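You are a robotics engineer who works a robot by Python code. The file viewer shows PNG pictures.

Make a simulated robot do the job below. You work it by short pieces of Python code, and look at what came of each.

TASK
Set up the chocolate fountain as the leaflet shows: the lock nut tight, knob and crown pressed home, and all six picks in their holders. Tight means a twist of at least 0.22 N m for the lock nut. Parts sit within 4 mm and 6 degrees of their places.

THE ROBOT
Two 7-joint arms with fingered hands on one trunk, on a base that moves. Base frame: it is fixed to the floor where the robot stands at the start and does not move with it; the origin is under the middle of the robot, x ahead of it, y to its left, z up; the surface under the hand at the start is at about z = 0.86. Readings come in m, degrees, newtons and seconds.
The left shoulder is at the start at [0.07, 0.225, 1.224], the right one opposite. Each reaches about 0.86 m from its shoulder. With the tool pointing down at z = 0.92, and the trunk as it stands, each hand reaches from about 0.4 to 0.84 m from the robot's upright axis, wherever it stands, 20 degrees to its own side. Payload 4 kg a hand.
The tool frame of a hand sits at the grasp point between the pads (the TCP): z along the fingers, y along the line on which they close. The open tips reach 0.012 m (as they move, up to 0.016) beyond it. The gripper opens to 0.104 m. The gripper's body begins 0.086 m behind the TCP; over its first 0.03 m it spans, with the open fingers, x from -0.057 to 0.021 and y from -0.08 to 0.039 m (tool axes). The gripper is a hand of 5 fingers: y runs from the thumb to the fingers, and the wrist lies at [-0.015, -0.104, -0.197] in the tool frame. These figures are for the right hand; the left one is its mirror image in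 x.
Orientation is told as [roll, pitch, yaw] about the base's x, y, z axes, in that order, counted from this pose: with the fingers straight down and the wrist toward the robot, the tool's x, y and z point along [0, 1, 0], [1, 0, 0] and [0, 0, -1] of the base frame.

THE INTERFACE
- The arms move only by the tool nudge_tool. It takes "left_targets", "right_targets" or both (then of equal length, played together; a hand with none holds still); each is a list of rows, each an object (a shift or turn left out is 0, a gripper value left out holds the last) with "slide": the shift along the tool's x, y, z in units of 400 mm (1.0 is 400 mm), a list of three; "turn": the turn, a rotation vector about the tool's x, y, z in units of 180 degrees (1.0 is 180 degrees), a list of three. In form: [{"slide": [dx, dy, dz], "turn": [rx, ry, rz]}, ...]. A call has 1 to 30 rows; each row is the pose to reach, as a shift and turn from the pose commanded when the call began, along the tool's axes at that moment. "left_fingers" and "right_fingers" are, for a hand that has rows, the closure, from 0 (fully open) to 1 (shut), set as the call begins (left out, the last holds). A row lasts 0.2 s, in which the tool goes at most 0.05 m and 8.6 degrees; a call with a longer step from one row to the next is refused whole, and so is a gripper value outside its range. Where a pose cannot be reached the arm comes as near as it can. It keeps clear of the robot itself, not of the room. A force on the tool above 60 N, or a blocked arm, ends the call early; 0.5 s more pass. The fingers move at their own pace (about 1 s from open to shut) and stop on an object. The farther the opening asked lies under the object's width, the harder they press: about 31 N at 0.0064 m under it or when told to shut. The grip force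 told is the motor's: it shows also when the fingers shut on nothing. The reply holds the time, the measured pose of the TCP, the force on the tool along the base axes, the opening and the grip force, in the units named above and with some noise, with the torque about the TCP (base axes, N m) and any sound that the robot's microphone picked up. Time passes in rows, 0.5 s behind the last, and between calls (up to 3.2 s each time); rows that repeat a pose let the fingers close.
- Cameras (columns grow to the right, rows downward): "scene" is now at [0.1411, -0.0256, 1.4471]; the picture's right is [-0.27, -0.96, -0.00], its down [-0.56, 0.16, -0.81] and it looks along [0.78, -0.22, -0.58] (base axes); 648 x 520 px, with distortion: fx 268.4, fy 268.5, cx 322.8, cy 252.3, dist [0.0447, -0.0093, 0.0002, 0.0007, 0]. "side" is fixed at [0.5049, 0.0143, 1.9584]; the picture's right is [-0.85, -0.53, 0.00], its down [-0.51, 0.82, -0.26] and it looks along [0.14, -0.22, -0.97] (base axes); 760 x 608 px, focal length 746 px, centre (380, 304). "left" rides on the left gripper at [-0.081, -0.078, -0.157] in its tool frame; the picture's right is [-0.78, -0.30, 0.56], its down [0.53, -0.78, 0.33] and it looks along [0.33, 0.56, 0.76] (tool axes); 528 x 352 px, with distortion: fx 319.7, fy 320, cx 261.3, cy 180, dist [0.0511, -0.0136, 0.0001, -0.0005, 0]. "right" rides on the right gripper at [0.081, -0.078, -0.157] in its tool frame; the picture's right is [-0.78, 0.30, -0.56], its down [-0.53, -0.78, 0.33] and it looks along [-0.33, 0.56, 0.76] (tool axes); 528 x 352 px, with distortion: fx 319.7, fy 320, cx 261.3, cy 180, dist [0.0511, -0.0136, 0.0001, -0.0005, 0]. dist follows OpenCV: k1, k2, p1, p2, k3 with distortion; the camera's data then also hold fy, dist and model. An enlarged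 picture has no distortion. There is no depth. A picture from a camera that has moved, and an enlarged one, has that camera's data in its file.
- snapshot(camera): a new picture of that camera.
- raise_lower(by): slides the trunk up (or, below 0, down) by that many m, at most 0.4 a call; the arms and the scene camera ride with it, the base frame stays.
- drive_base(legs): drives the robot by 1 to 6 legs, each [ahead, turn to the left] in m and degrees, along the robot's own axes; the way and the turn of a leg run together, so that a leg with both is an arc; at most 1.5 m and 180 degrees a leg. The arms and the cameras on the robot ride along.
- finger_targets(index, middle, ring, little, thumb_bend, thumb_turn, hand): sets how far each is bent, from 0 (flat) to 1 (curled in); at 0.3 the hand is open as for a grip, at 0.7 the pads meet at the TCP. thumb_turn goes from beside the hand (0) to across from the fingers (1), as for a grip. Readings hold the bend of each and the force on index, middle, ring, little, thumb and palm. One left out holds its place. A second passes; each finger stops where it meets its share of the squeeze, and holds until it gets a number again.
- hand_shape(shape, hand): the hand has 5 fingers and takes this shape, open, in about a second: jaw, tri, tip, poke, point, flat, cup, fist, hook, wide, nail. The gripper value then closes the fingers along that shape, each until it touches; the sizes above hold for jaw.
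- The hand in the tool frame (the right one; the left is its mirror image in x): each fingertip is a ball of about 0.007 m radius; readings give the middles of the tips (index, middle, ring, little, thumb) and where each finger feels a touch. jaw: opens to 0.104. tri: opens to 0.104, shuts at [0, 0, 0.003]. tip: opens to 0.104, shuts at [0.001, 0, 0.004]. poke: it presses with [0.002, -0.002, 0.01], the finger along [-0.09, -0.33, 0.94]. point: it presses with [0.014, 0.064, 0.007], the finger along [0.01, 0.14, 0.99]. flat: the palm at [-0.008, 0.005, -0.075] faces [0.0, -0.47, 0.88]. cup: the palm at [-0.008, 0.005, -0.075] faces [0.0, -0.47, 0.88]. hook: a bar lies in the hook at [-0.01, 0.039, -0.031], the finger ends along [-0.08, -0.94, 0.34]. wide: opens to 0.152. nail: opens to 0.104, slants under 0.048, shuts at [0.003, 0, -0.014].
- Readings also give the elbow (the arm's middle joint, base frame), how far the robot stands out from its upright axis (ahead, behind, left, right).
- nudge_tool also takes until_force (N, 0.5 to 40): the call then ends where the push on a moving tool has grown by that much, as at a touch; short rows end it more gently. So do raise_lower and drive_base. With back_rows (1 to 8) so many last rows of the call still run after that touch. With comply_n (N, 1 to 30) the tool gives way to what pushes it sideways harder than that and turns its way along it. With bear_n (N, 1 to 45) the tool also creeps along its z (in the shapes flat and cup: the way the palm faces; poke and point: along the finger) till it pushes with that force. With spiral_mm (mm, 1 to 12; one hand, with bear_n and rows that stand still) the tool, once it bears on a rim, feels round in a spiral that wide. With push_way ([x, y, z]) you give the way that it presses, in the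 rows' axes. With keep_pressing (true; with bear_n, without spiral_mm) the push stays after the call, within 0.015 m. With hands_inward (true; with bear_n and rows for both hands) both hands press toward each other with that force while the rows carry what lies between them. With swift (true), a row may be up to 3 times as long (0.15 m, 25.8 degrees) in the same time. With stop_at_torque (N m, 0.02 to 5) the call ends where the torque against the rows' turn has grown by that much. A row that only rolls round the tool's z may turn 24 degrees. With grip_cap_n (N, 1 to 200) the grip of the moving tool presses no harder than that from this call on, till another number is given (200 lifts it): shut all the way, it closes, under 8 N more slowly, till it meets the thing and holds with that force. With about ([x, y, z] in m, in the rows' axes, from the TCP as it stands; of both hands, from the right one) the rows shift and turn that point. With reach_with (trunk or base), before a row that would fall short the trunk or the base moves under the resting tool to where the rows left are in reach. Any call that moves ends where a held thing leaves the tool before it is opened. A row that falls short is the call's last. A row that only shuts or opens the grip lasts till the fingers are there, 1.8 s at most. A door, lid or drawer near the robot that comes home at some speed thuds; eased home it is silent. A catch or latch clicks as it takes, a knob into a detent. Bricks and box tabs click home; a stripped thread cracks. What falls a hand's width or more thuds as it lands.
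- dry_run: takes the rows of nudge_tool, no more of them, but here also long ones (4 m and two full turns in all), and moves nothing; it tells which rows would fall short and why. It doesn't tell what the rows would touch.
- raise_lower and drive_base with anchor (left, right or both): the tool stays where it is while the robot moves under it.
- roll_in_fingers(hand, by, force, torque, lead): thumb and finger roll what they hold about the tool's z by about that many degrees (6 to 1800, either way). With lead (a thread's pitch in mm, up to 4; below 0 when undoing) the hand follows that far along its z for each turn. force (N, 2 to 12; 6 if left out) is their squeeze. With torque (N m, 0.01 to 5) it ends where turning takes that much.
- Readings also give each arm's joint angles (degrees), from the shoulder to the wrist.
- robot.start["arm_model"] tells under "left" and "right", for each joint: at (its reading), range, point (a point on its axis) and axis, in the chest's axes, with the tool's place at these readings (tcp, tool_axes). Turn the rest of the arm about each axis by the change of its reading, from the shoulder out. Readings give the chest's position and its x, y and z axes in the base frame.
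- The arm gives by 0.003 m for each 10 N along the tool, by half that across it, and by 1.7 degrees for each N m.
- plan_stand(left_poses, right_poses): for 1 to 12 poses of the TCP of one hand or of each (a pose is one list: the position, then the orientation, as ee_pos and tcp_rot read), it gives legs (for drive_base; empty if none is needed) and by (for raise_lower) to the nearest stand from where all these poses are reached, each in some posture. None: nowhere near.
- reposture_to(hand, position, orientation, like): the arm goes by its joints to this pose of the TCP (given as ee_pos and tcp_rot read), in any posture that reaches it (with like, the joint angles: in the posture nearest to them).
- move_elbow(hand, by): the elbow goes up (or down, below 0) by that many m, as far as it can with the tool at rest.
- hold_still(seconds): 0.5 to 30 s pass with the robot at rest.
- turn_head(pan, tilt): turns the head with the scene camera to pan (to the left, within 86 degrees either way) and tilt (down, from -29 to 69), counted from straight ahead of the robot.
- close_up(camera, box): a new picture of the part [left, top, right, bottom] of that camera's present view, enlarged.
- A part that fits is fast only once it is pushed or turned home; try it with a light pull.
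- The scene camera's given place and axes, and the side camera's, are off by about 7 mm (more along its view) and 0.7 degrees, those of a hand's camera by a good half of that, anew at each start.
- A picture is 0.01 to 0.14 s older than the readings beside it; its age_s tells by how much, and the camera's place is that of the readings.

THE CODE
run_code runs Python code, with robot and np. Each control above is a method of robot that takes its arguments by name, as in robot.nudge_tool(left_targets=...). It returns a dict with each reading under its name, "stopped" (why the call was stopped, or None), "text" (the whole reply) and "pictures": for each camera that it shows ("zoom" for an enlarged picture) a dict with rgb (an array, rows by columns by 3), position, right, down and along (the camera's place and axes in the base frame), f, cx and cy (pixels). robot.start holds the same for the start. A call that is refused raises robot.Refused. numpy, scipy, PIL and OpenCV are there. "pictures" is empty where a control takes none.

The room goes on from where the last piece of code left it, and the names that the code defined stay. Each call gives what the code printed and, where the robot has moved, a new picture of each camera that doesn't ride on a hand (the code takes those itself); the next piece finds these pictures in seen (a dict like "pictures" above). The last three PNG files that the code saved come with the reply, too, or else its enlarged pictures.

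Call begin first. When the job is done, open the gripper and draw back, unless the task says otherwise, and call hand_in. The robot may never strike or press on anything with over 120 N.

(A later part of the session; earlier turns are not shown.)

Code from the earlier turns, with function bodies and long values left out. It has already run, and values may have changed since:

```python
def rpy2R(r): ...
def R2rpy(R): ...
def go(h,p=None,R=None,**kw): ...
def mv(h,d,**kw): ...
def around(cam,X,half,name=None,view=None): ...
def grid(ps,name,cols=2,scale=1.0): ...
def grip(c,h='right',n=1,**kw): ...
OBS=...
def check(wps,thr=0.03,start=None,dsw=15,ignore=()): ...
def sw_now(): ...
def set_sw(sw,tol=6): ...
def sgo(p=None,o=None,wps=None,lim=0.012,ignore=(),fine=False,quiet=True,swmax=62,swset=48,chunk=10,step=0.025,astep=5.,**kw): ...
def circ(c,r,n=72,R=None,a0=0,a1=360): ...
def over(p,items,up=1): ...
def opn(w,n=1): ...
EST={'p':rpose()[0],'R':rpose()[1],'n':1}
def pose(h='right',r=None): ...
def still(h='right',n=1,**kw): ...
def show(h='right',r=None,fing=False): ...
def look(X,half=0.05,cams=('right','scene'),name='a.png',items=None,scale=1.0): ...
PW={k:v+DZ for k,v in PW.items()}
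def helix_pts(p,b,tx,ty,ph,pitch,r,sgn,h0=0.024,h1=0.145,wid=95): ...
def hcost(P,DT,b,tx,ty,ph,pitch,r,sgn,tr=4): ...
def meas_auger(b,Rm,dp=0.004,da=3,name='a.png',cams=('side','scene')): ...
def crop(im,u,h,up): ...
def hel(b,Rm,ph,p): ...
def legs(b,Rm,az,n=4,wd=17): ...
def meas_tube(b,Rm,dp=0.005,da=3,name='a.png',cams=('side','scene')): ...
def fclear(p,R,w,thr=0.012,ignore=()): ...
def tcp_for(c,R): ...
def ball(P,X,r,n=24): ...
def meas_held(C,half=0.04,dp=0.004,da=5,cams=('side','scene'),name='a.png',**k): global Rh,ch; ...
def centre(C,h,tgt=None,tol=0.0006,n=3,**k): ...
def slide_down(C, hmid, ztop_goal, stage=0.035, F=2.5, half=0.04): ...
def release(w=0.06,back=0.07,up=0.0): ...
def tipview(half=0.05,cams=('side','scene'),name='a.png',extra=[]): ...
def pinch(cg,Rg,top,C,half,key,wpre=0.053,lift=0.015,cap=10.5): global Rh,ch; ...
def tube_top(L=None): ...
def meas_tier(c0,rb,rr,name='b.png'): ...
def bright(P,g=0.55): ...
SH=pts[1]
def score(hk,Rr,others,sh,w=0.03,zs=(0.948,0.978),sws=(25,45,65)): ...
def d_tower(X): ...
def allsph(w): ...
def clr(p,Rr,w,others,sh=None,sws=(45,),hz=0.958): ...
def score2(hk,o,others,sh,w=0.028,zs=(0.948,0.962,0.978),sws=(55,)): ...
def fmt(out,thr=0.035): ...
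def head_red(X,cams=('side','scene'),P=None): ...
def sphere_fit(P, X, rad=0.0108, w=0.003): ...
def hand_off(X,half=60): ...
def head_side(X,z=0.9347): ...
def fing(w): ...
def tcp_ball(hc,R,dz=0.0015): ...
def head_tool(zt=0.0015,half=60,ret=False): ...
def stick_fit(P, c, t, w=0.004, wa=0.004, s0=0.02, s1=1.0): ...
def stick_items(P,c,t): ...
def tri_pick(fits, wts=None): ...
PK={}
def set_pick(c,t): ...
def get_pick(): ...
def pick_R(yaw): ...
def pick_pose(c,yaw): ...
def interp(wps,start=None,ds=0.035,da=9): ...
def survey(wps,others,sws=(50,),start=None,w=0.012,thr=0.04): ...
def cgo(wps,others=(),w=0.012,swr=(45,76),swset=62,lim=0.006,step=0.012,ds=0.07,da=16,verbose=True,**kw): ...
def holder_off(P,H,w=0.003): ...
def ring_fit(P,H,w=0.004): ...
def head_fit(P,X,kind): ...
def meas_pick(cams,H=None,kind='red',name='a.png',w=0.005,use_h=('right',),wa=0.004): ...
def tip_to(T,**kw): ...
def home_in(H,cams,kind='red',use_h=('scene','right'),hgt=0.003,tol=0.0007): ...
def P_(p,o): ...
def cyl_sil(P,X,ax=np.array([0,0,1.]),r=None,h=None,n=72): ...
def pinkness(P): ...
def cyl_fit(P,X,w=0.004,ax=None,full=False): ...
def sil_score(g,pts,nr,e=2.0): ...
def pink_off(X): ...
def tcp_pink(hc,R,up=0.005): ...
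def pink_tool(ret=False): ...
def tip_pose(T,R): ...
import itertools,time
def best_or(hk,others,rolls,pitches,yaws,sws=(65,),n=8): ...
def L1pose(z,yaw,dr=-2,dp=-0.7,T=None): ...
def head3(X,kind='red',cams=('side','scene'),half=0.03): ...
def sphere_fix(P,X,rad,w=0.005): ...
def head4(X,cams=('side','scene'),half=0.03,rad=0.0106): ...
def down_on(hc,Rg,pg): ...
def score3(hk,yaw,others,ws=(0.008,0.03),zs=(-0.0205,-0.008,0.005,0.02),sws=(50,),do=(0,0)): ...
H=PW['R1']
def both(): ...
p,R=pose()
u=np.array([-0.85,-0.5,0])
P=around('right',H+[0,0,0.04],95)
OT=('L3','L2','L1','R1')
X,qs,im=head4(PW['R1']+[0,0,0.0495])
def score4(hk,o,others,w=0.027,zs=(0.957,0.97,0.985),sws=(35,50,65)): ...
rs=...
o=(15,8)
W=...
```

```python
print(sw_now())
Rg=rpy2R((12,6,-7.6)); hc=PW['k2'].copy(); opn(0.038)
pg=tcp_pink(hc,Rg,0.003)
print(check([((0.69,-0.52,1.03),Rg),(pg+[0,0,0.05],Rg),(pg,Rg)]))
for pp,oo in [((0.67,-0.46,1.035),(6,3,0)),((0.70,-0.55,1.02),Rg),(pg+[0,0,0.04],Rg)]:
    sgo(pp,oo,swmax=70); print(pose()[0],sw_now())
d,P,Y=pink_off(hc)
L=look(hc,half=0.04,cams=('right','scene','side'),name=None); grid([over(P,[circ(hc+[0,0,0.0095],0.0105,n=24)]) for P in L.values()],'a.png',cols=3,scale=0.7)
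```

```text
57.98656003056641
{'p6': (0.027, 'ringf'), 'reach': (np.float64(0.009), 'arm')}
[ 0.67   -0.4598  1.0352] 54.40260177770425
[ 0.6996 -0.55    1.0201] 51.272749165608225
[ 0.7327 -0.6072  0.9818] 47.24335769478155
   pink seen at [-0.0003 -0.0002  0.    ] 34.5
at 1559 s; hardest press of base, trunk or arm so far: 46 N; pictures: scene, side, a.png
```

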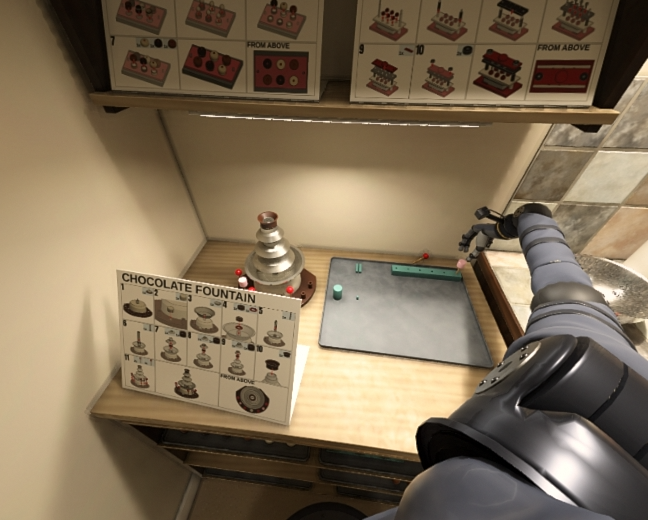

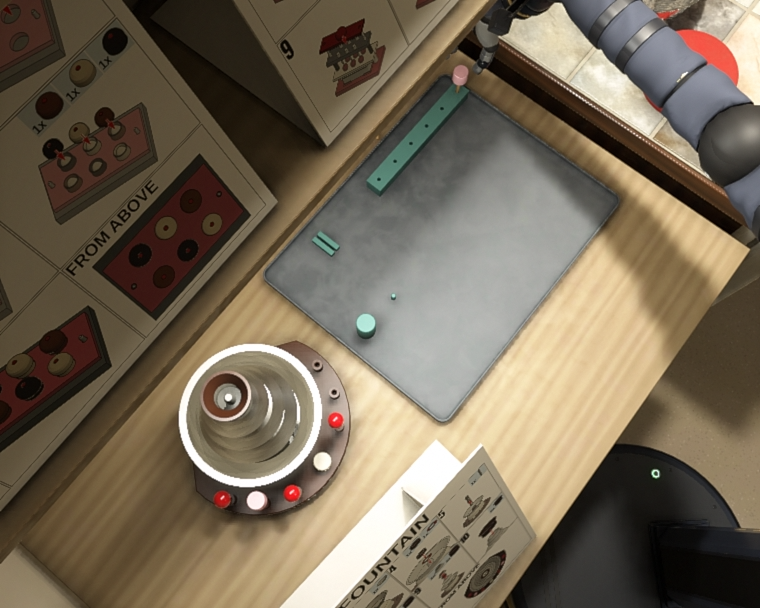

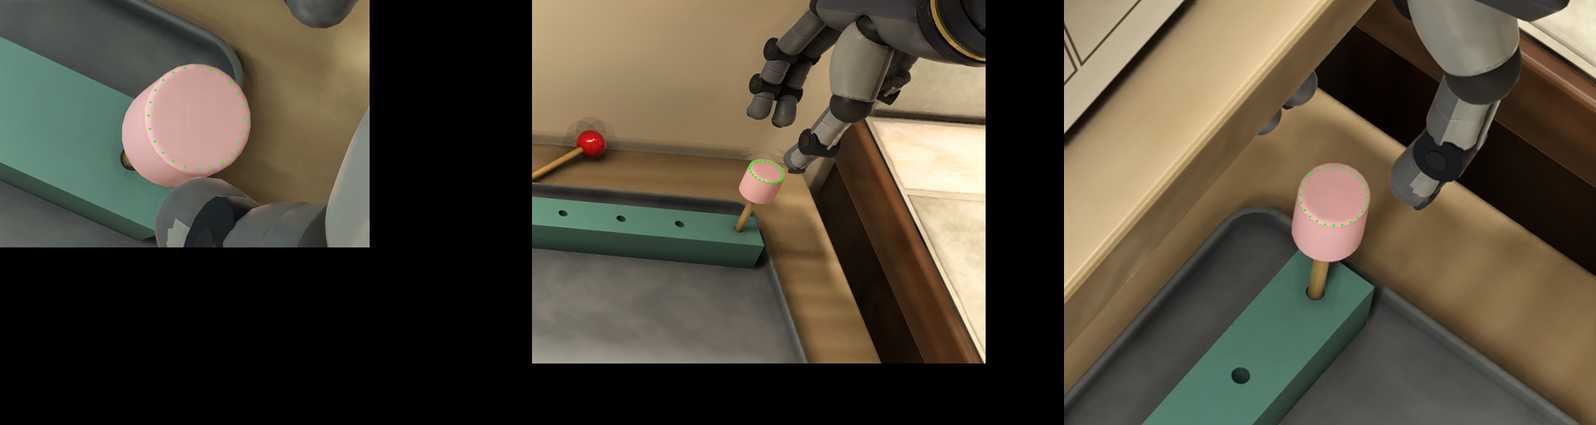

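```python
Rg=rpy2R((12,6,-30)); pg=tcp_pink(hc,Rg,0.003)
print(check([(pg+[0,0,0.04],Rg),(pg,Rg)]))
sgo(pg+[0,0,0.04],Rg,swmax=70); print(sw_now())
d,P,Y=pink_off(hc); EST['p']=EST['p']-0.6*(d-[0.0007,0,0]); EST['n']=8
go('right',pg+[0,0,0.02],Rg,step=0.006,quiet=True); d,P,Y=pink_off(hc); EST['p']=EST['p']-0.4*(d-[0.0007,0,0])
r=go('right',pg,Rg,step=0.004,until_force=2,quiet=True); show(fing=True)
set_pick(hc,hc-[0,0,0.0698]); print(PK); P,h=pink_tool(ret=True)
L=tipview(0.035,cams=('right','scene','side'),extra=[])
```

```text
{'p6': (0.027, 'ringf')}
54.40919169188124
   pink seen at [ 0.0015 -0.0004  0.    ] 38.2
   pink seen at [ 0.0024 -0.0004  0.    ] 38.2
t=1563.1 p=[0.7317, -0.6056, 0.9415] est=[ 0.732  -0.6066  0.9418] rot=[11.8, 6.3, -30.0] F=[0.1, 0.2, 0.2] T=[0.01, 0.01, -0.01] w=0.0382 g=0.0
   ff [0.0, 0.1, 0.0, 0.1, 0.0, 0.0] tips [[0.0087, 0.0263, 0.0041], [-0.0089, 0.0256, 0.0037], [-0.0005, -0.0256, 0.0027]]
{'c': array([-0.0007,  0.0014,  0.0063]), 't': array([-0.0151,  0.0088,  0.0743]), 'held': False, 'bias': array([-0.    ,  0.0012,  0.0008])}
   pink in tool [-0.0006  0.0028  0.0057] 36
at 1563 s; hardest press of base, trunk or arm so far: 46 N; pictures: scene, side, a.png
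```

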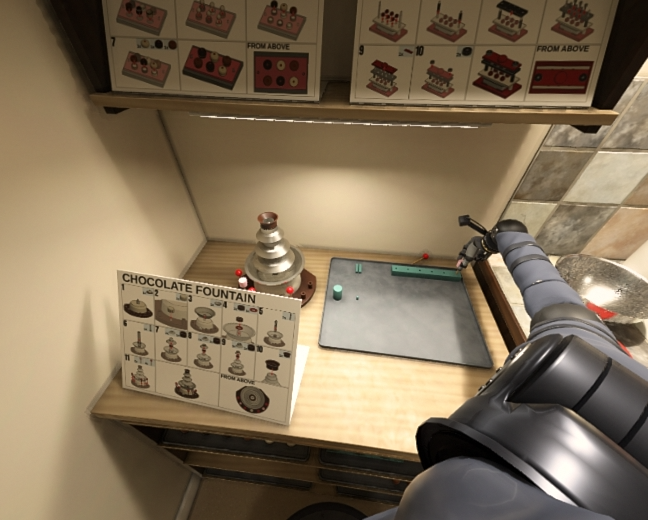

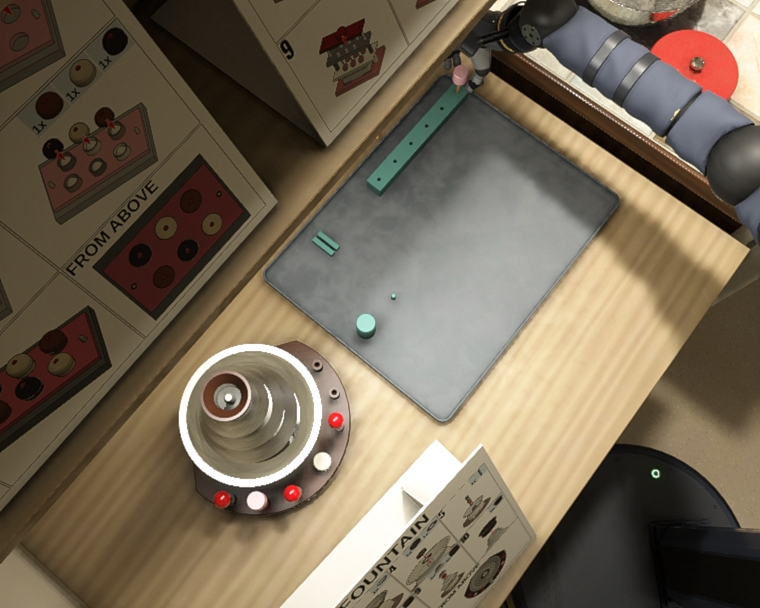

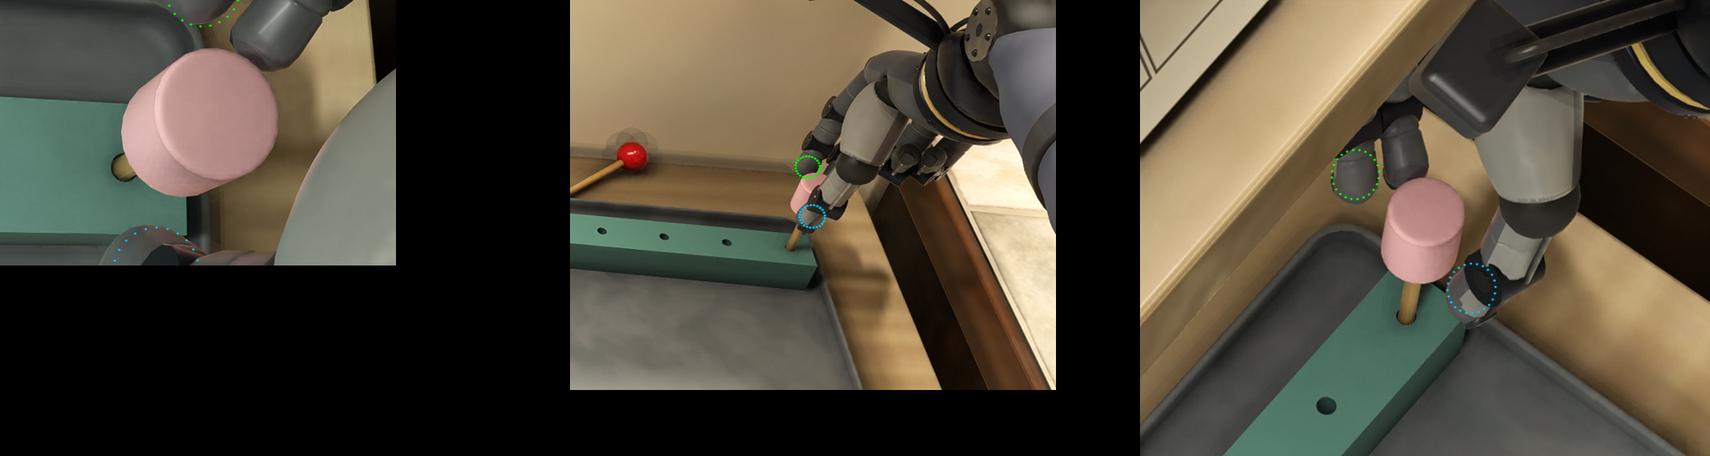

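```python
LP=0.0698
mv('right',[0.0004,-0.0002,-0.0015],step=0.002,quiet=True); set_pick(hc,hc-[0,0,LP])
opn(0.029); grip(1.0,n=4,grip_cap_n=2.5); show(fing=True)
P1,h1=pink_tool(ret=True)
mv('right',[0,0,0.006],step=0.002,quiet=True); still(n=12); show(fing=True)
P2,h2=pink_tool(ret=True)
mv('right',[0,0,0.010],step=0.002,quiet=True); still(n=12); show(fing=True)
P3,h3=pink_tool(ret=True)
grid([over(P1,[]),over(P2,[]),over(P3,[])],'a.png',cols=3)
```

```text
t=1566.6 p=[0.7332, -0.6071, 0.9405] est=[ 0.7325 -0.6068  0.9403] rot=[11.8, 6.2, -30.0] F=[-0.4, -0.5, 0.0] T=[0.03, 0.01, -0.03] w=0.0171 g=1.7
   ff [1.2, 2.0, 0.1, 0.0, 2.5, 0.0] tips [[0.0085, 0.0136, 0.0044], [-0.0085, 0.015, 0.0035], [0.0004, -0.0195, 0.0027]]
   >> right_mean force: [0.19, -0.06, -0.01] | right_touch: [[0.0049, 0.0091, 0.0037], [-0.0071, 0.0101, 0.0052], -, -, [-0.0002, -0.0115, 0.002]]
   pink in tool [-0.0003 -0.0007  0.0057] 25
t=1570.2 p=[0.7325, -0.607, 0.9464] est=[ 0.7325 -0.6068  0.9463] rot=[11.8, 6.3, -30.0] F=[0.4, -0.4, 0.3] T=[-0.02, 0.0, 0.01] w=0.0172 g=2.6
   ff [1.3, 1.9, 0.0, 0.0, 2.6, 0.0] tips [[0.0085, 0.0136, 0.0044], [-0.0085, 0.015, 0.0035], [0.0004, -0.0195, 0.0027]]
   >> right_mean force: [0.01, -0.17, -0.13] | right_touch: [[0.0052, 0.0084, 0.0036], [-0.006, 0.0106, 0.005], -, -, [0.0002, -0.0121, 0.002]]
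   pink in tool [-0.0003 -0.0007  0.0058] 26
t=1574.4 p=[0.7332, -0.607, 0.9578] est=[ 0.7326 -0.6068  0.9565] rot=[11.8, 6.3, -30.0] F=[-1.0, 0.1, 0.1] T=[-0.01, 0.04, 0.01] w=0.0172 g=2.2
   ff [1.3, 1.8, 0.0, 0.0, 2.6, 0.0] tips [[0.0085, 0.0136, 0.0044], [-0.0085, 0.015, 0.0035], [0.0004, -0.0195, 0.0027]]
   >> right_mean force: [-0.05, -0.19, -0.06] | right_touch: [[0.0055, 0.008, 0.0038], [-0.0072, 0.0094, 0.0056], -, -, [0.0002, -0.0121, 0.0022]]
   pink in tool [-0.0003 -0.0007  0.0058] 26
at 1574 s; hardest press of base, trunk or arm so far: 46 N; pictures: scene, side, a.png
```

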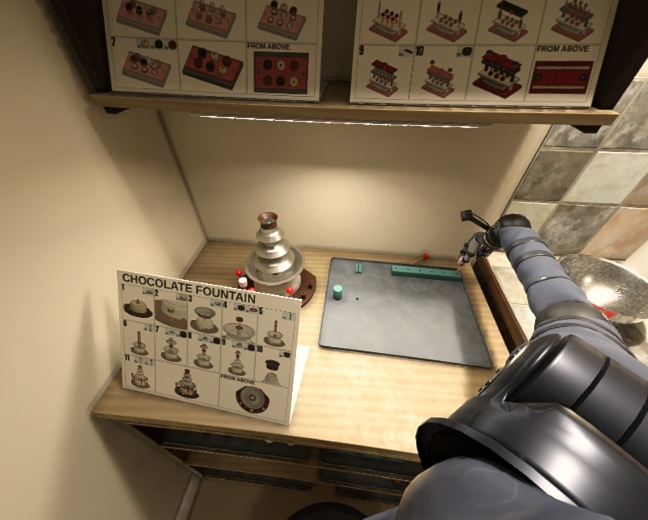

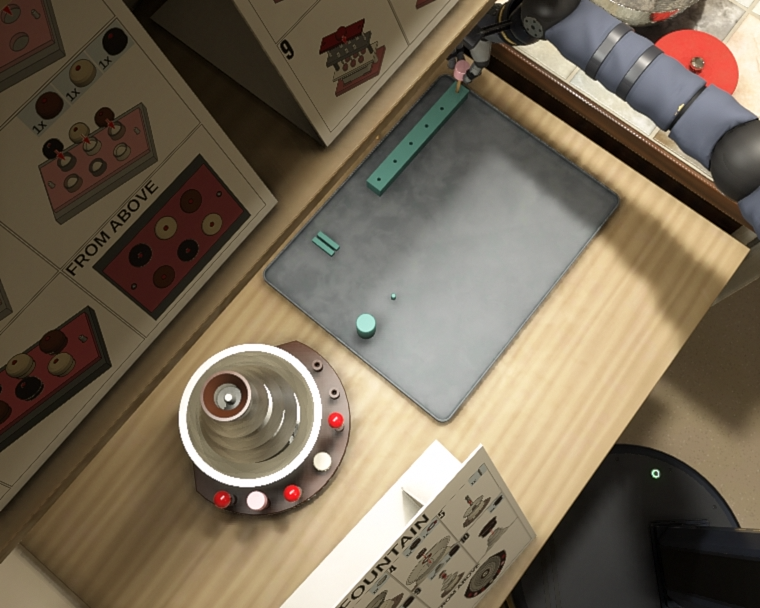

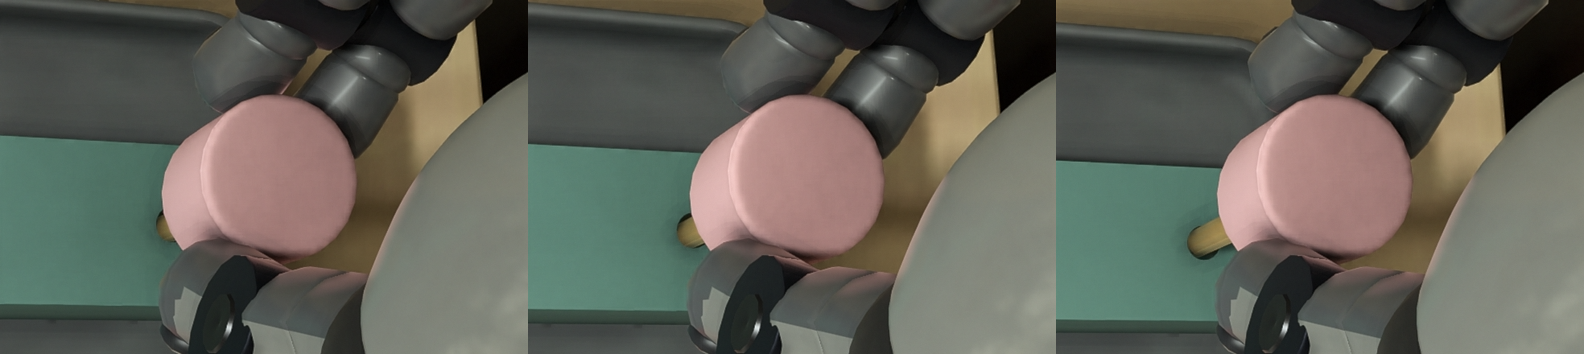

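```python
mv('right',[0,0,0.012],step=0.002,quiet=True); still(n=8); show(fing=True)
h=pink_tool(); p,R=pose(); c=p+R@h; set_pick(c,c-[0,0,LP]); PK.pop('bias',None); PK['held']=True; OBS.pop('p6')
c,t=meas_pick(('right','scene','side'),None,'pink'); print(PK,R2rpy(pick_R(0)))
```

```text
t=1577.9 p=[0.7322, -0.608, 0.967] est=[ 0.7326 -0.607   0.9683] rot=[11.8, 6.3, -30.0] F=[1.4, -0.3, 0.2] T=[0.0, 0.02, 0.03] w=0.0172 g=2.4
   ff [1.2, 1.7, 0.1, 0.0, 2.5, 0.0] tips [[0.0085, 0.0136, 0.0044], [-0.0085, 0.015, 0.0035], [0.0004, -0.0195, 0.0027]]
   >> right_mean force: [0.03, -0.06, -0.21] | right_touch: [[0.0049, 0.0079, 0.0045], [-0.0071, 0.0094, 0.0048], -, -, [0.0002, -0.0122, 0.0021]]
   pink in tool [-0.0003 -0.0008  0.0058] 24
   right q=52 dtip=[0.0025 0.0007 0.0001]
   scene q=66 dtip=[ 0.0004  0.0009 -0.0003]
   side q=70 dtip=[ 0.0005  0.0012 -0.0006]
   pick head [ 0.7319 -0.6065  0.9604] tip [ 0.7336 -0.6055  0.8907] tilt [-1.4 -0.8] res 0.92 len 0.0697 
{'c': array([-0.0015,  0.    ,  0.0078]), 't': array([-0.0141,  0.0085,  0.0759]), 'held': True} [10.4918  6.9586  0.    ]
at 1578 s; hardest press of base, trunk or arm so far: 46 N; pictures: scene, side, a.png
```

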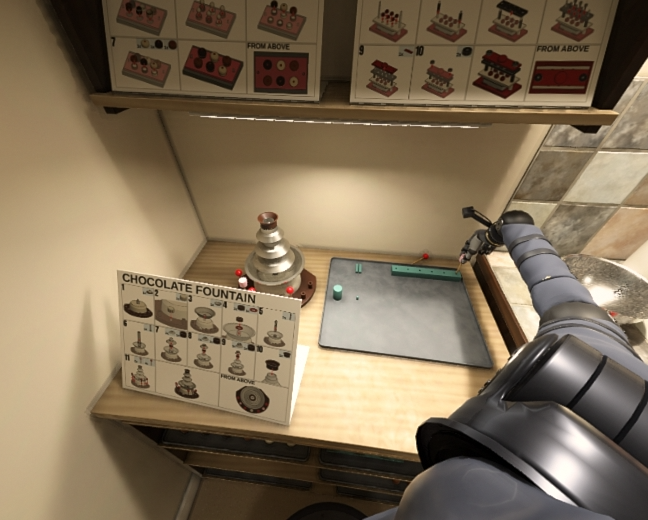

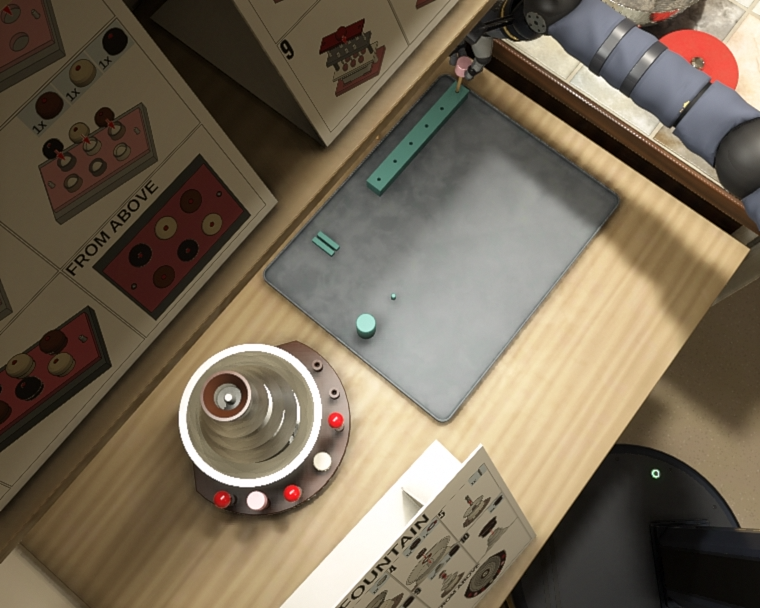

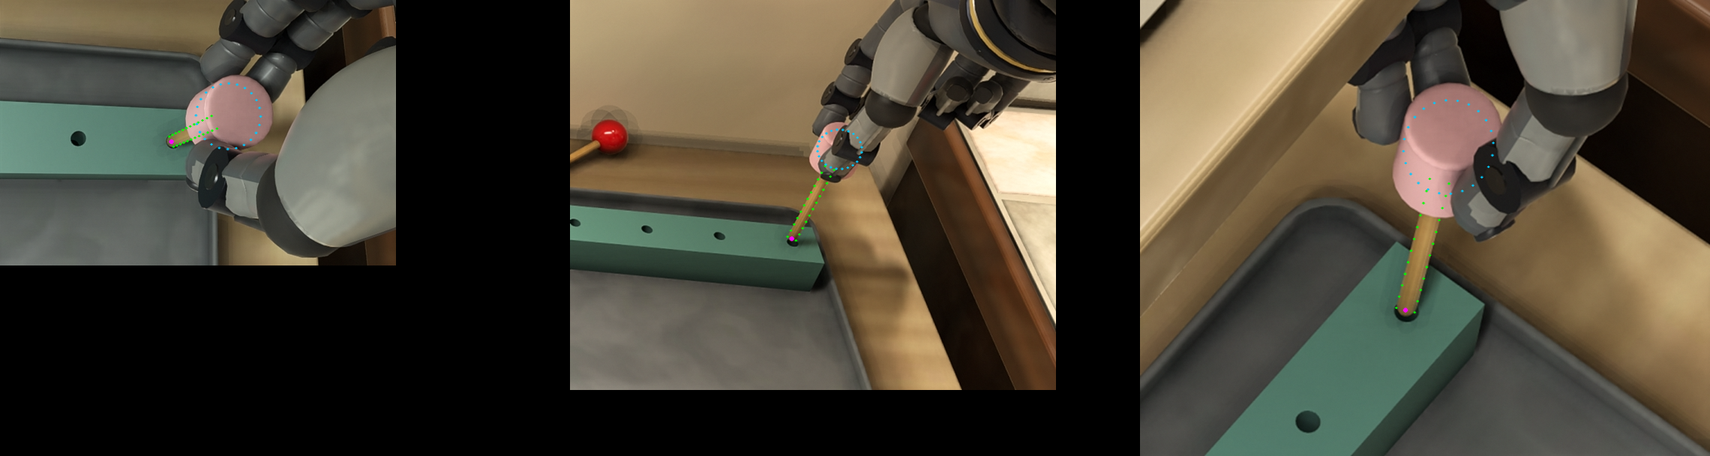

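```python
H=PW['R2']; c,t=get_pick(); R48=pick_R(-48)
mv('right',[0,0,0.015],step=0.004,quiet=True)
W=[pick_pose((0.70,-0.55,0.99),-28),pick_pose((0.66,-0.38,1.0),-25),pick_pose((0.645,-0.25,1.015),-34)]
cgo(W,others=OT,w=0.017,swr=(35,78),swset=62,step=0.012); pink_tool()
W=[pick_pose((0.633,-0.125,1.015),-46),tip_pose(H+[-0.003,-0.003,0.035],R48),tip_pose(H+[-0.003,-0.003,0.012],R48)]
survey(W,OT,sws=(sw_now(),),w=0.017)
```

```text
[ 0.701 -0.55   0.998] 55 [1.2, 1.6] 2.6 {}
[ 0.688 -0.494  1.001] 57 [1.2, 1.7] 2.7 {}
[ 0.674 -0.437  1.005] 56 [1.2, 1.7] 2.5 {}
[ 0.661 -0.38   1.008] 55 [1.2, 1.7] 2.6 {}
[ 0.654 -0.315  1.015] 51 [1.1, 1.8] 2.7 {}
[ 0.646 -0.25   1.023] 45 [1.2, 1.7] 2.6 {}
   pink in tool [-0.0013  0.0005  0.0077] 13
[ 0.643 -0.219  1.023] [ 10.   7. -37.] [  20.   42.  -10.  104.   17. -101.   85.] {}
[ 0.64  -0.188  1.023] [ 10.   7. -40.] [  25.   40.  -17.  102.   15. -104.   91.] {}
[ 0.637 -0.157  1.023] [ 10.   7. -43.] [  30.   38.  -24.   99.   14. -107.   97.] {}
[ 0.634 -0.126  1.023] [ 10.   7. -46.] [  35.   35.  -29.   96.   14. -109.  103.] {}
[ 0.635 -0.092  1.013] [ 10.   7. -48.] [  40.   31.  -34.   90.   13. -109.  107.] {'tow': (0.0346, 'itip/bowl')}
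[ 0.635 -0.092  0.99 ] [ 10.   7. -48.] [  38.   30.  -35.   88.   12. -106.  108.] {'tow': (0.016, 'itip/bowl'), 'R1': (0.0304, 'ttip'), 'arm': (0.0395, 'sw45.414432366283265')}
at 1590 s; hardest press of base, trunk or arm so far: 46 N; pictures: scene, side, 2600_zoom.png
```

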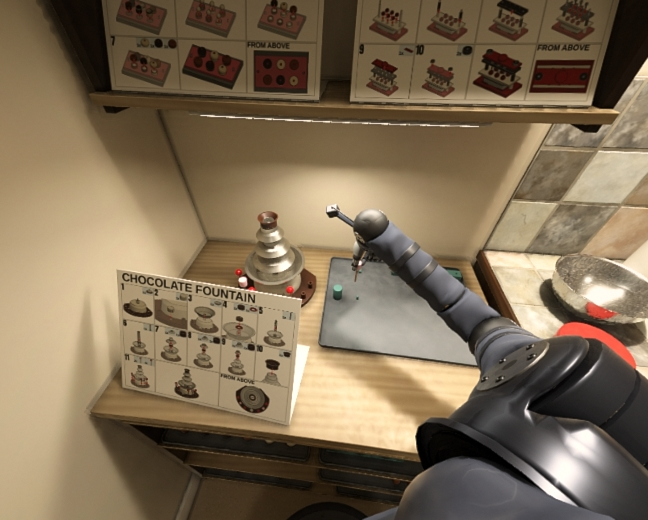

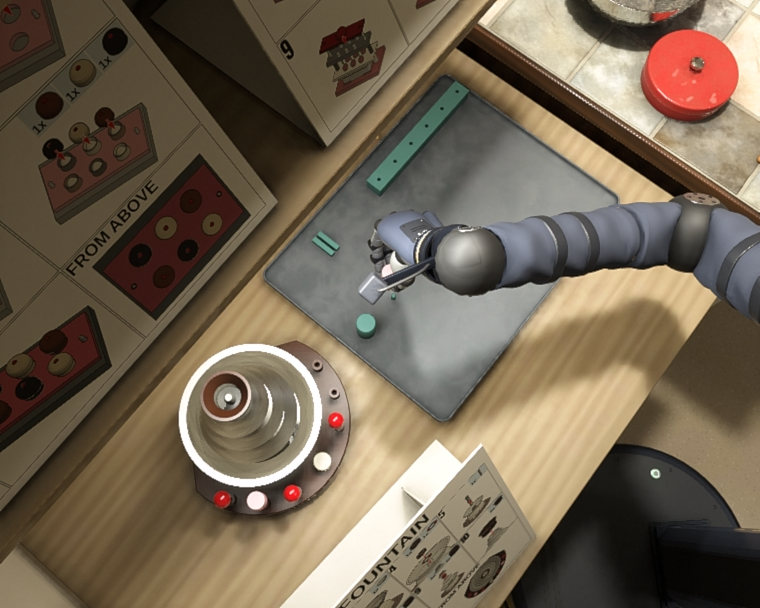

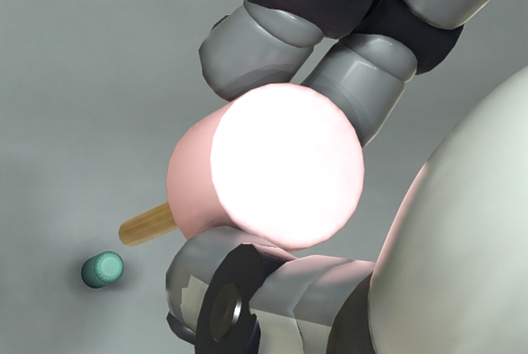

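```python
set_sw(72); print(sw_now()); R46=pick_R(-46)
W=[pick_pose((0.634,-0.125,1.015),-45),tip_pose(H+[-0.003,-0.003,0.035],R46)]
cgo(W,others=OT,w=0.017,swr=(58,85),swset=72,step=0.01,ds=0.05)
cgo([tip_pose(H+[-0.002,-0.002,0.012],R46)],others=OT,w=0.017,swr=(55,85),swset=68,step=0.004,until_force=2); show(fing=True)
c,t=meas_pick(('right','scene','side'),H,'pink',use_h=('right','scene')); print(PK,R2rpy(pick_R(0)))
```

```text
70.74880981130201
[ 0.642 -0.209  1.023] 64 [1.3, 1.6] 2.6 {}
[ 0.639 -0.167  1.023] 57 [1.2, 1.6] 2.6 {}
[ 0.635 -0.125  1.023] 66 [1.2, 1.6] 2.4 {}
[ 0.635 -0.093  1.013] 65 [1.1, 1.6] 2.5 {'tow': (0.0344, 'itip/bowl')}
[ 0.636 -0.091  0.99 ] 65 [1.2, 1.7] 2.5 {'tow': (0.0144, 'itip/bowl'), 'R1': (0.0302, 'ttip')}
t=1600.6 p=[0.6363, -0.0907, 0.9903] est=[ 0.6362 -0.0913  0.9903] rot=[10.8, 6.9, -46.1] F=[1.2, 0.8, -1.1] T=[0.01, -0.04, 0.02] w=0.0169 g=3.0
   ff [1.2, 1.7, 0.0, 0.0, 2.5, 0.1] tips [[0.0085, 0.0136, 0.0044], [-0.0085, 0.015, 0.0035], [0.0004, -0.0195, 0.0027]]
   >> right_touch: [[0.0049, 0.0089, 0.0039], [-0.0058, 0.0078, 0.005], -, -, [-0.0008, -0.0115, 0.0013]]
   right q=53 dtip=[ 0.0014  0.0017 -0.0005] holder [ 0.0016 -0.0005  0.    ] q=0.49
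   scene q=76 dtip=[0.0003 0.0026 0.0005] holder [0.0008 0.0002 0.    ] q=0.60
   side q=7 dtip=[-0.0004  0.0011 -0.0002]
   pick head [ 0.6343 -0.0895  0.9841] tip [ 0.6353 -0.0881  0.9139] tilt [-0.9 -1.1] res 0.4 len 0.0703 tip-holder [-0.0022  0.0007  0.0133]
{'c': array([-0.0013, -0.002 ,  0.0063]), 't': array([-0.0124,  0.0063,  0.0752]), 'held': True, 'bias': array([-0.0016,  0.0004, -0.0002])} [9.143  6.7626 0.    ]
at 1601 s; hardest press of base, trunk or arm so far: 46 N; pictures: scene, side, a.png
```

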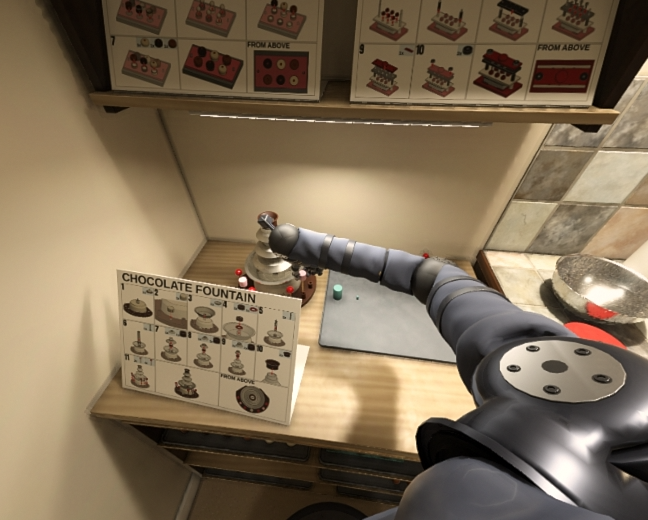

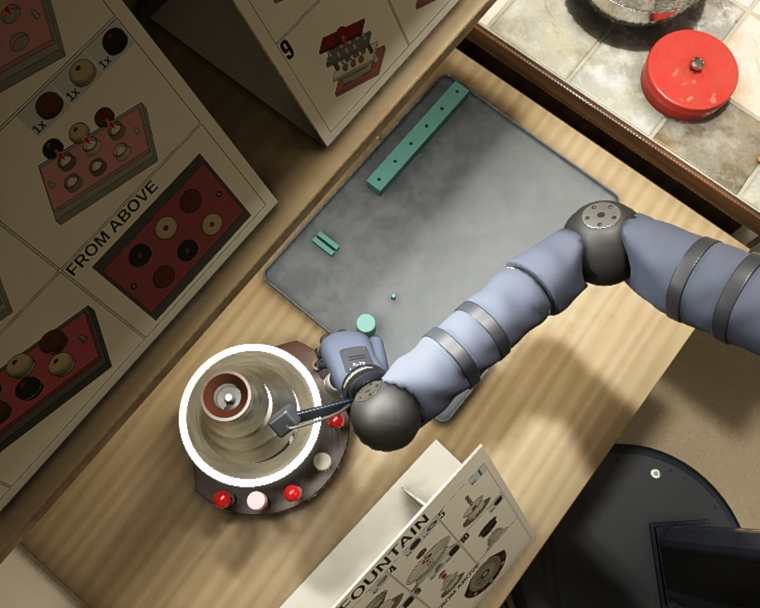

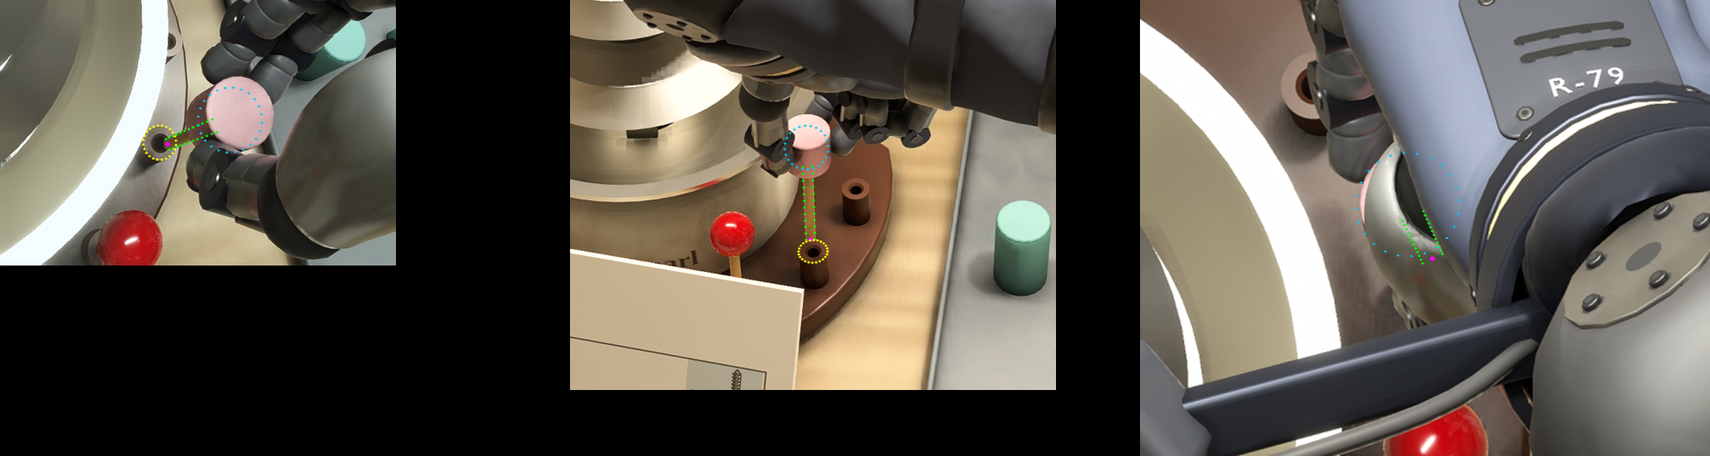

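```python
def home2(H,cams,kind,use_h,hgt=0.003,tol=0.0008):
    for i in range(4):
        c,t=get_pick(); d=H+[0,0,hgt]-t; d[:2]*=(0.85 if i==0 else 0.55)
        r=mv('right',d,step=0.002,quiet=True,until_force=2)
        c,t=meas_pick(cams,H,kind,use_h=use_h,w=0.003,wa=0.003)
        if np.linalg.norm((t-H)[:2])<tol: return True
    return False
print(home2(H,('right','scene'),'pink',('right','scene'))); print(fmt(clr(*pose(),0.017,OT,SH,(sw_now(),)),0.04))
```

```text
right q=48 dtip=[ 0.0018 -0.0001  0.    ] holder [ 0.0012 -0.0005  0.    ] q=0.38
   scene q=74 dtip=[-0.0001 -0.0002 -0.0001] holder [ 0.0002 -0.0002  0.    ] q=0.47
   pick head [ 0.6366 -0.0901  0.9732] tip [ 0.6379 -0.0887  0.9028] tilt [-1.1 -1.1] res 0.42 len 0.0705 tip-holder [0.0003 0.0001 0.0021]
True
{'tow': (0.0087, 'itip/bowl'), 'R1': (0.0235, 'ttip')}
at 1603 s; hardest press of base, trunk or arm so far: 46 N; pictures: scene, side, a.png
```

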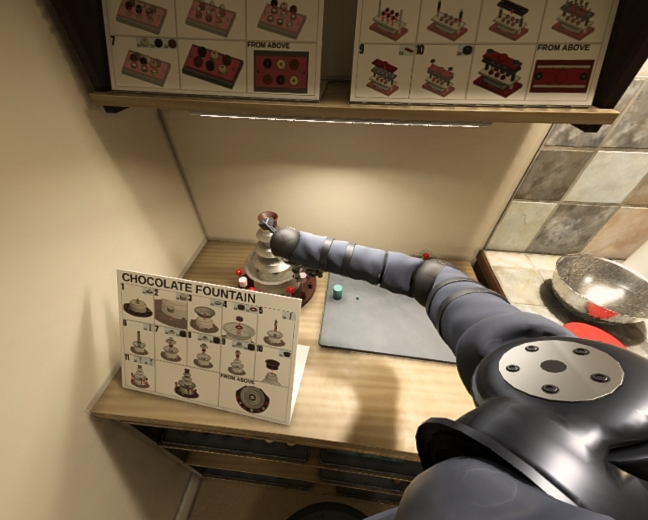

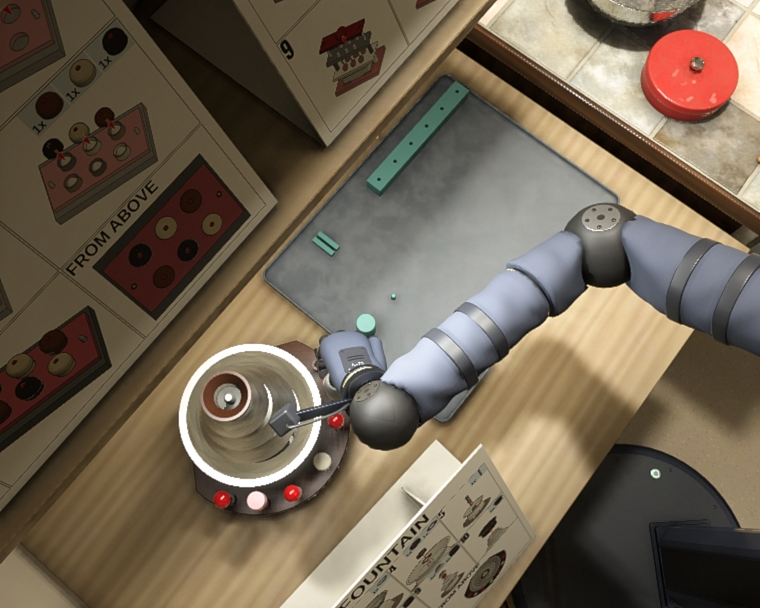

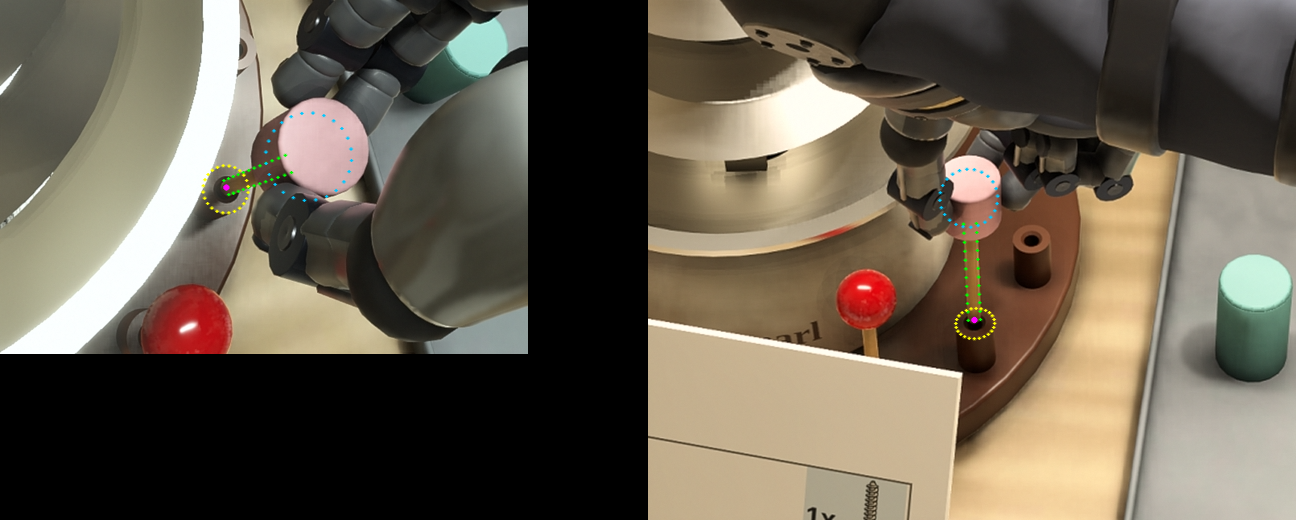

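```python
def lower_in(steps,w):
    for dz in steps:
        r=mv('right',[0,0,-dz],step=0.0015,quiet=True,until_force=2); st=r['stopped']; r=still(n=3)
        print((get_pick()[1]-H).round(4),r['right_mean force'],r['right_finger forces'],fmt(clr(*pose(),w,OT,SH,(sw_now(),)),0.03))
        if st or np.linalg.norm(r['right_mean force'])>0.8: break
lower_in([0.006,0.006,0.006,0.002,0.0015,0.0015,0.001,0.001],0.017)
Ps=around('scene',H+[0,0,0.03],32); Ph=around('right',H+[0,0,0.03],100)
grid([over(Ph,[]),over(Ps,[])],'a.png',cols=2); print(fmt(clr(*pose(),0.028,OT,SH,(sw_now(),)),0.03))
```

```text
[ 0.0003  0.     -0.0037] [0.19, -0.15, 0.21] [1.2, 1.6, 0.1, 0.0, 2.5, 0.0] {'tow': (0.0081, 'itip/bowl'), 'R1': (0.02, 'ttip')}
[ 0.0004 -0.0001 -0.0097] [-0.06, -0.27, -0.1] [1.2, 1.6, 0.0, 0.0, 2.6, 0.0] {'tow': (0.0087, 'itip/bowl'), 'R1': (0.0174, 'ttip')}
[ 0.0003 -0.0001 -0.0156] [-0.02, -0.05, 0.1] [1.2, 1.5, 0.0, 0.0, 2.6, 0.0] {'tow': (0.0112, 'itip/bowl'), 'R1': (0.0159, 'ttip')}
[ 0.0005 -0.0002 -0.0175] [0.04, -0.11, 0.03] [1.2, 1.6, 0.0, 0.1, 2.7, 0.0] {'tow': (0.0121, 'iDIP/bowl'), 'R1': (0.0158, 'ttip')}
[ 0.0005 -0.0001 -0.019 ] [0.31, -0.19, -0.22] [1.2, 1.6, 0.0, 0.0, 2.6, 0.0] {'tow': (0.012, 'iDIP/bowl'), 'R1': (0.0157, 'ttip')}
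[ 0.0005  0.     -0.0204] [0.16, 0.4, 0.16] [1.3, 1.6, 0.0, 0.1, 2.6, 0.0] {'tow': (0.0121, 'iDIP/bowl'), 'R1': (0.0157, 'ttip')}
[ 0.0004 -0.     -0.0213] [0.34, 0.25, 0.9] [1.3, 1.7, 0.1, 0.0, 2.6, 0.0] {'tow': (0.0123, 'iDIP/bowl'), 'R1': (0.0156, 'ttip')}
{'tow': (0.0139, 'tIP/bowl'), 'R1': (0.0102, 'ttip')}
at 1615 s; hardest press of base, trunk or arm so far: 46 N; pictures: scene, side, a.png
```

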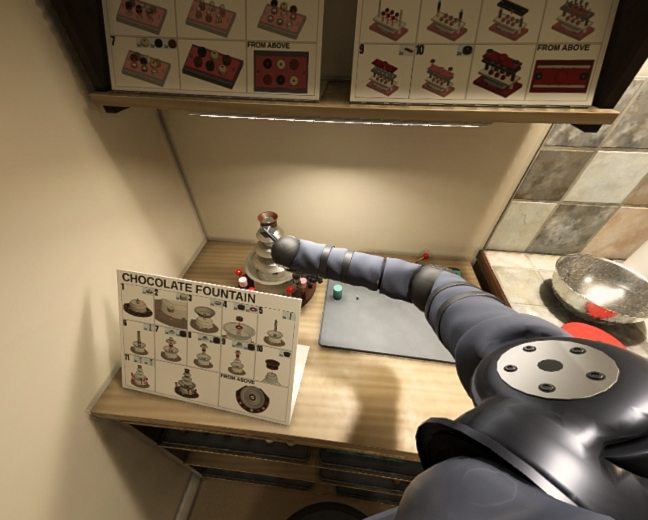

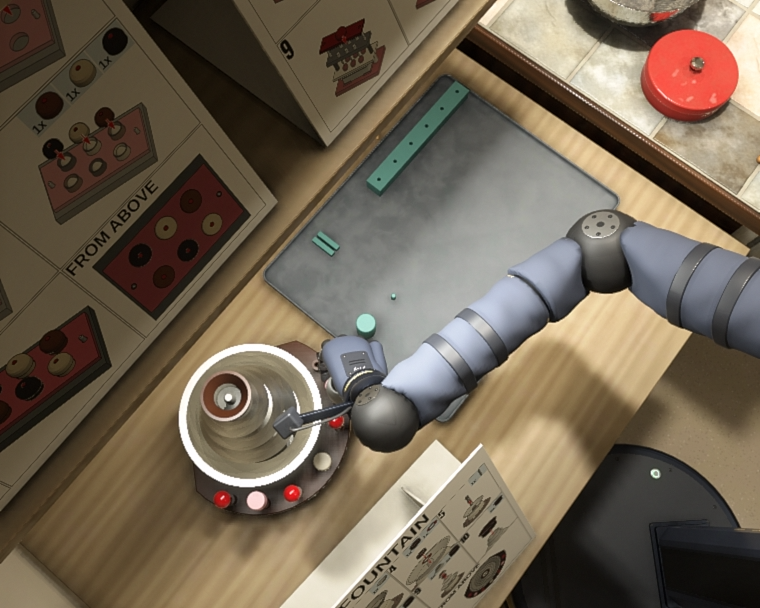

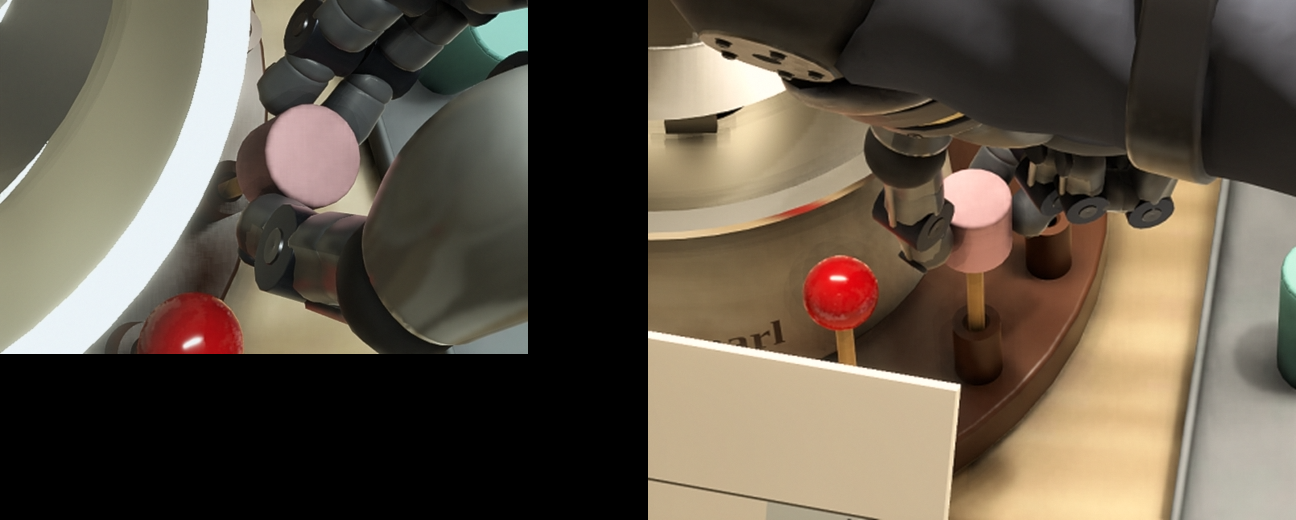

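```python
opn(0.028,n=3); PK['held']=False; show(fing=True)
p,R=pose()
cgo([(p+[-0.001,-0.001,0.015],R),(p+[-0.004,-0.004,0.04],R)],others=OT,w=0.028,swr=(55,85),swset=68,step=0.004,ds=0.03,lim=0.004,until_force=2)
OT=('L3','L2','L1','R1','R2'); OBS['pR2']=(PW['R2'][:2].copy(),0.014,0.961)
cgo([P_((0.634,-0.13,1.02),(10,7,-45)),P_((0.645,-0.25,1.03),(6,4,-30)),P_((0.66,-0.38,1.04),(0,0,-10))],others=OT,w=0.028,swr=(45,88),swset=68,step=0.015)
L=look((0.64,-0.07,0.94),half=0.07,cams=('side','scene'))
```

```text
t=1615.9 p=[0.6373, -0.0922, 0.9568] est=[ 0.638  -0.0921  0.9565] rot=[10.8, 6.9, -46.2] F=[-0.5, -0.8, -0.7] T=[0.02, 0.02, 0.05] w=0.0264 g=0.0
   ff [0.1, 0.1, 0.0, 0.0, 0.0, 0.0] tips [[0.0081, 0.0212, 0.0044], [-0.0089, 0.021, 0.0039], [0.0, -0.0222, 0.0041]]
   >> right_mean force: [-0.04, 0.11, 0.31]
[ 0.637 -0.093  0.971] 64 [0.1, 0.0] 0.0 {'tow': (0.0114, 'itip/bowl'), 'R1': (0.0144, 'ttip')}
[ 0.634 -0.096  0.996] 65 [0.0, 0.1] 0.0 {'tow': (0.0233, 'itip/bowl'), 'R1': (0.0348, 'ttip')}
[ 0.634 -0.13   1.02 ] 67 [0.0, 0.0] 0.0 {}
[ 0.64  -0.19   1.025] 74 [0.1, 0.0] 0.1 {}
[ 0.645 -0.25   1.03 ] 82 [0.1, 0.0] 0.1 {}
[ 0.653 -0.315  1.035] 93 [0.0, 0.0] 0.0 {}
[ 0.66 -0.38  1.04] 78 [0.0, 0.0] 0.1 {}
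at 1629 s; hardest press of base, trunk or arm so far: 46 N; pictures: scene, side, a.png
```

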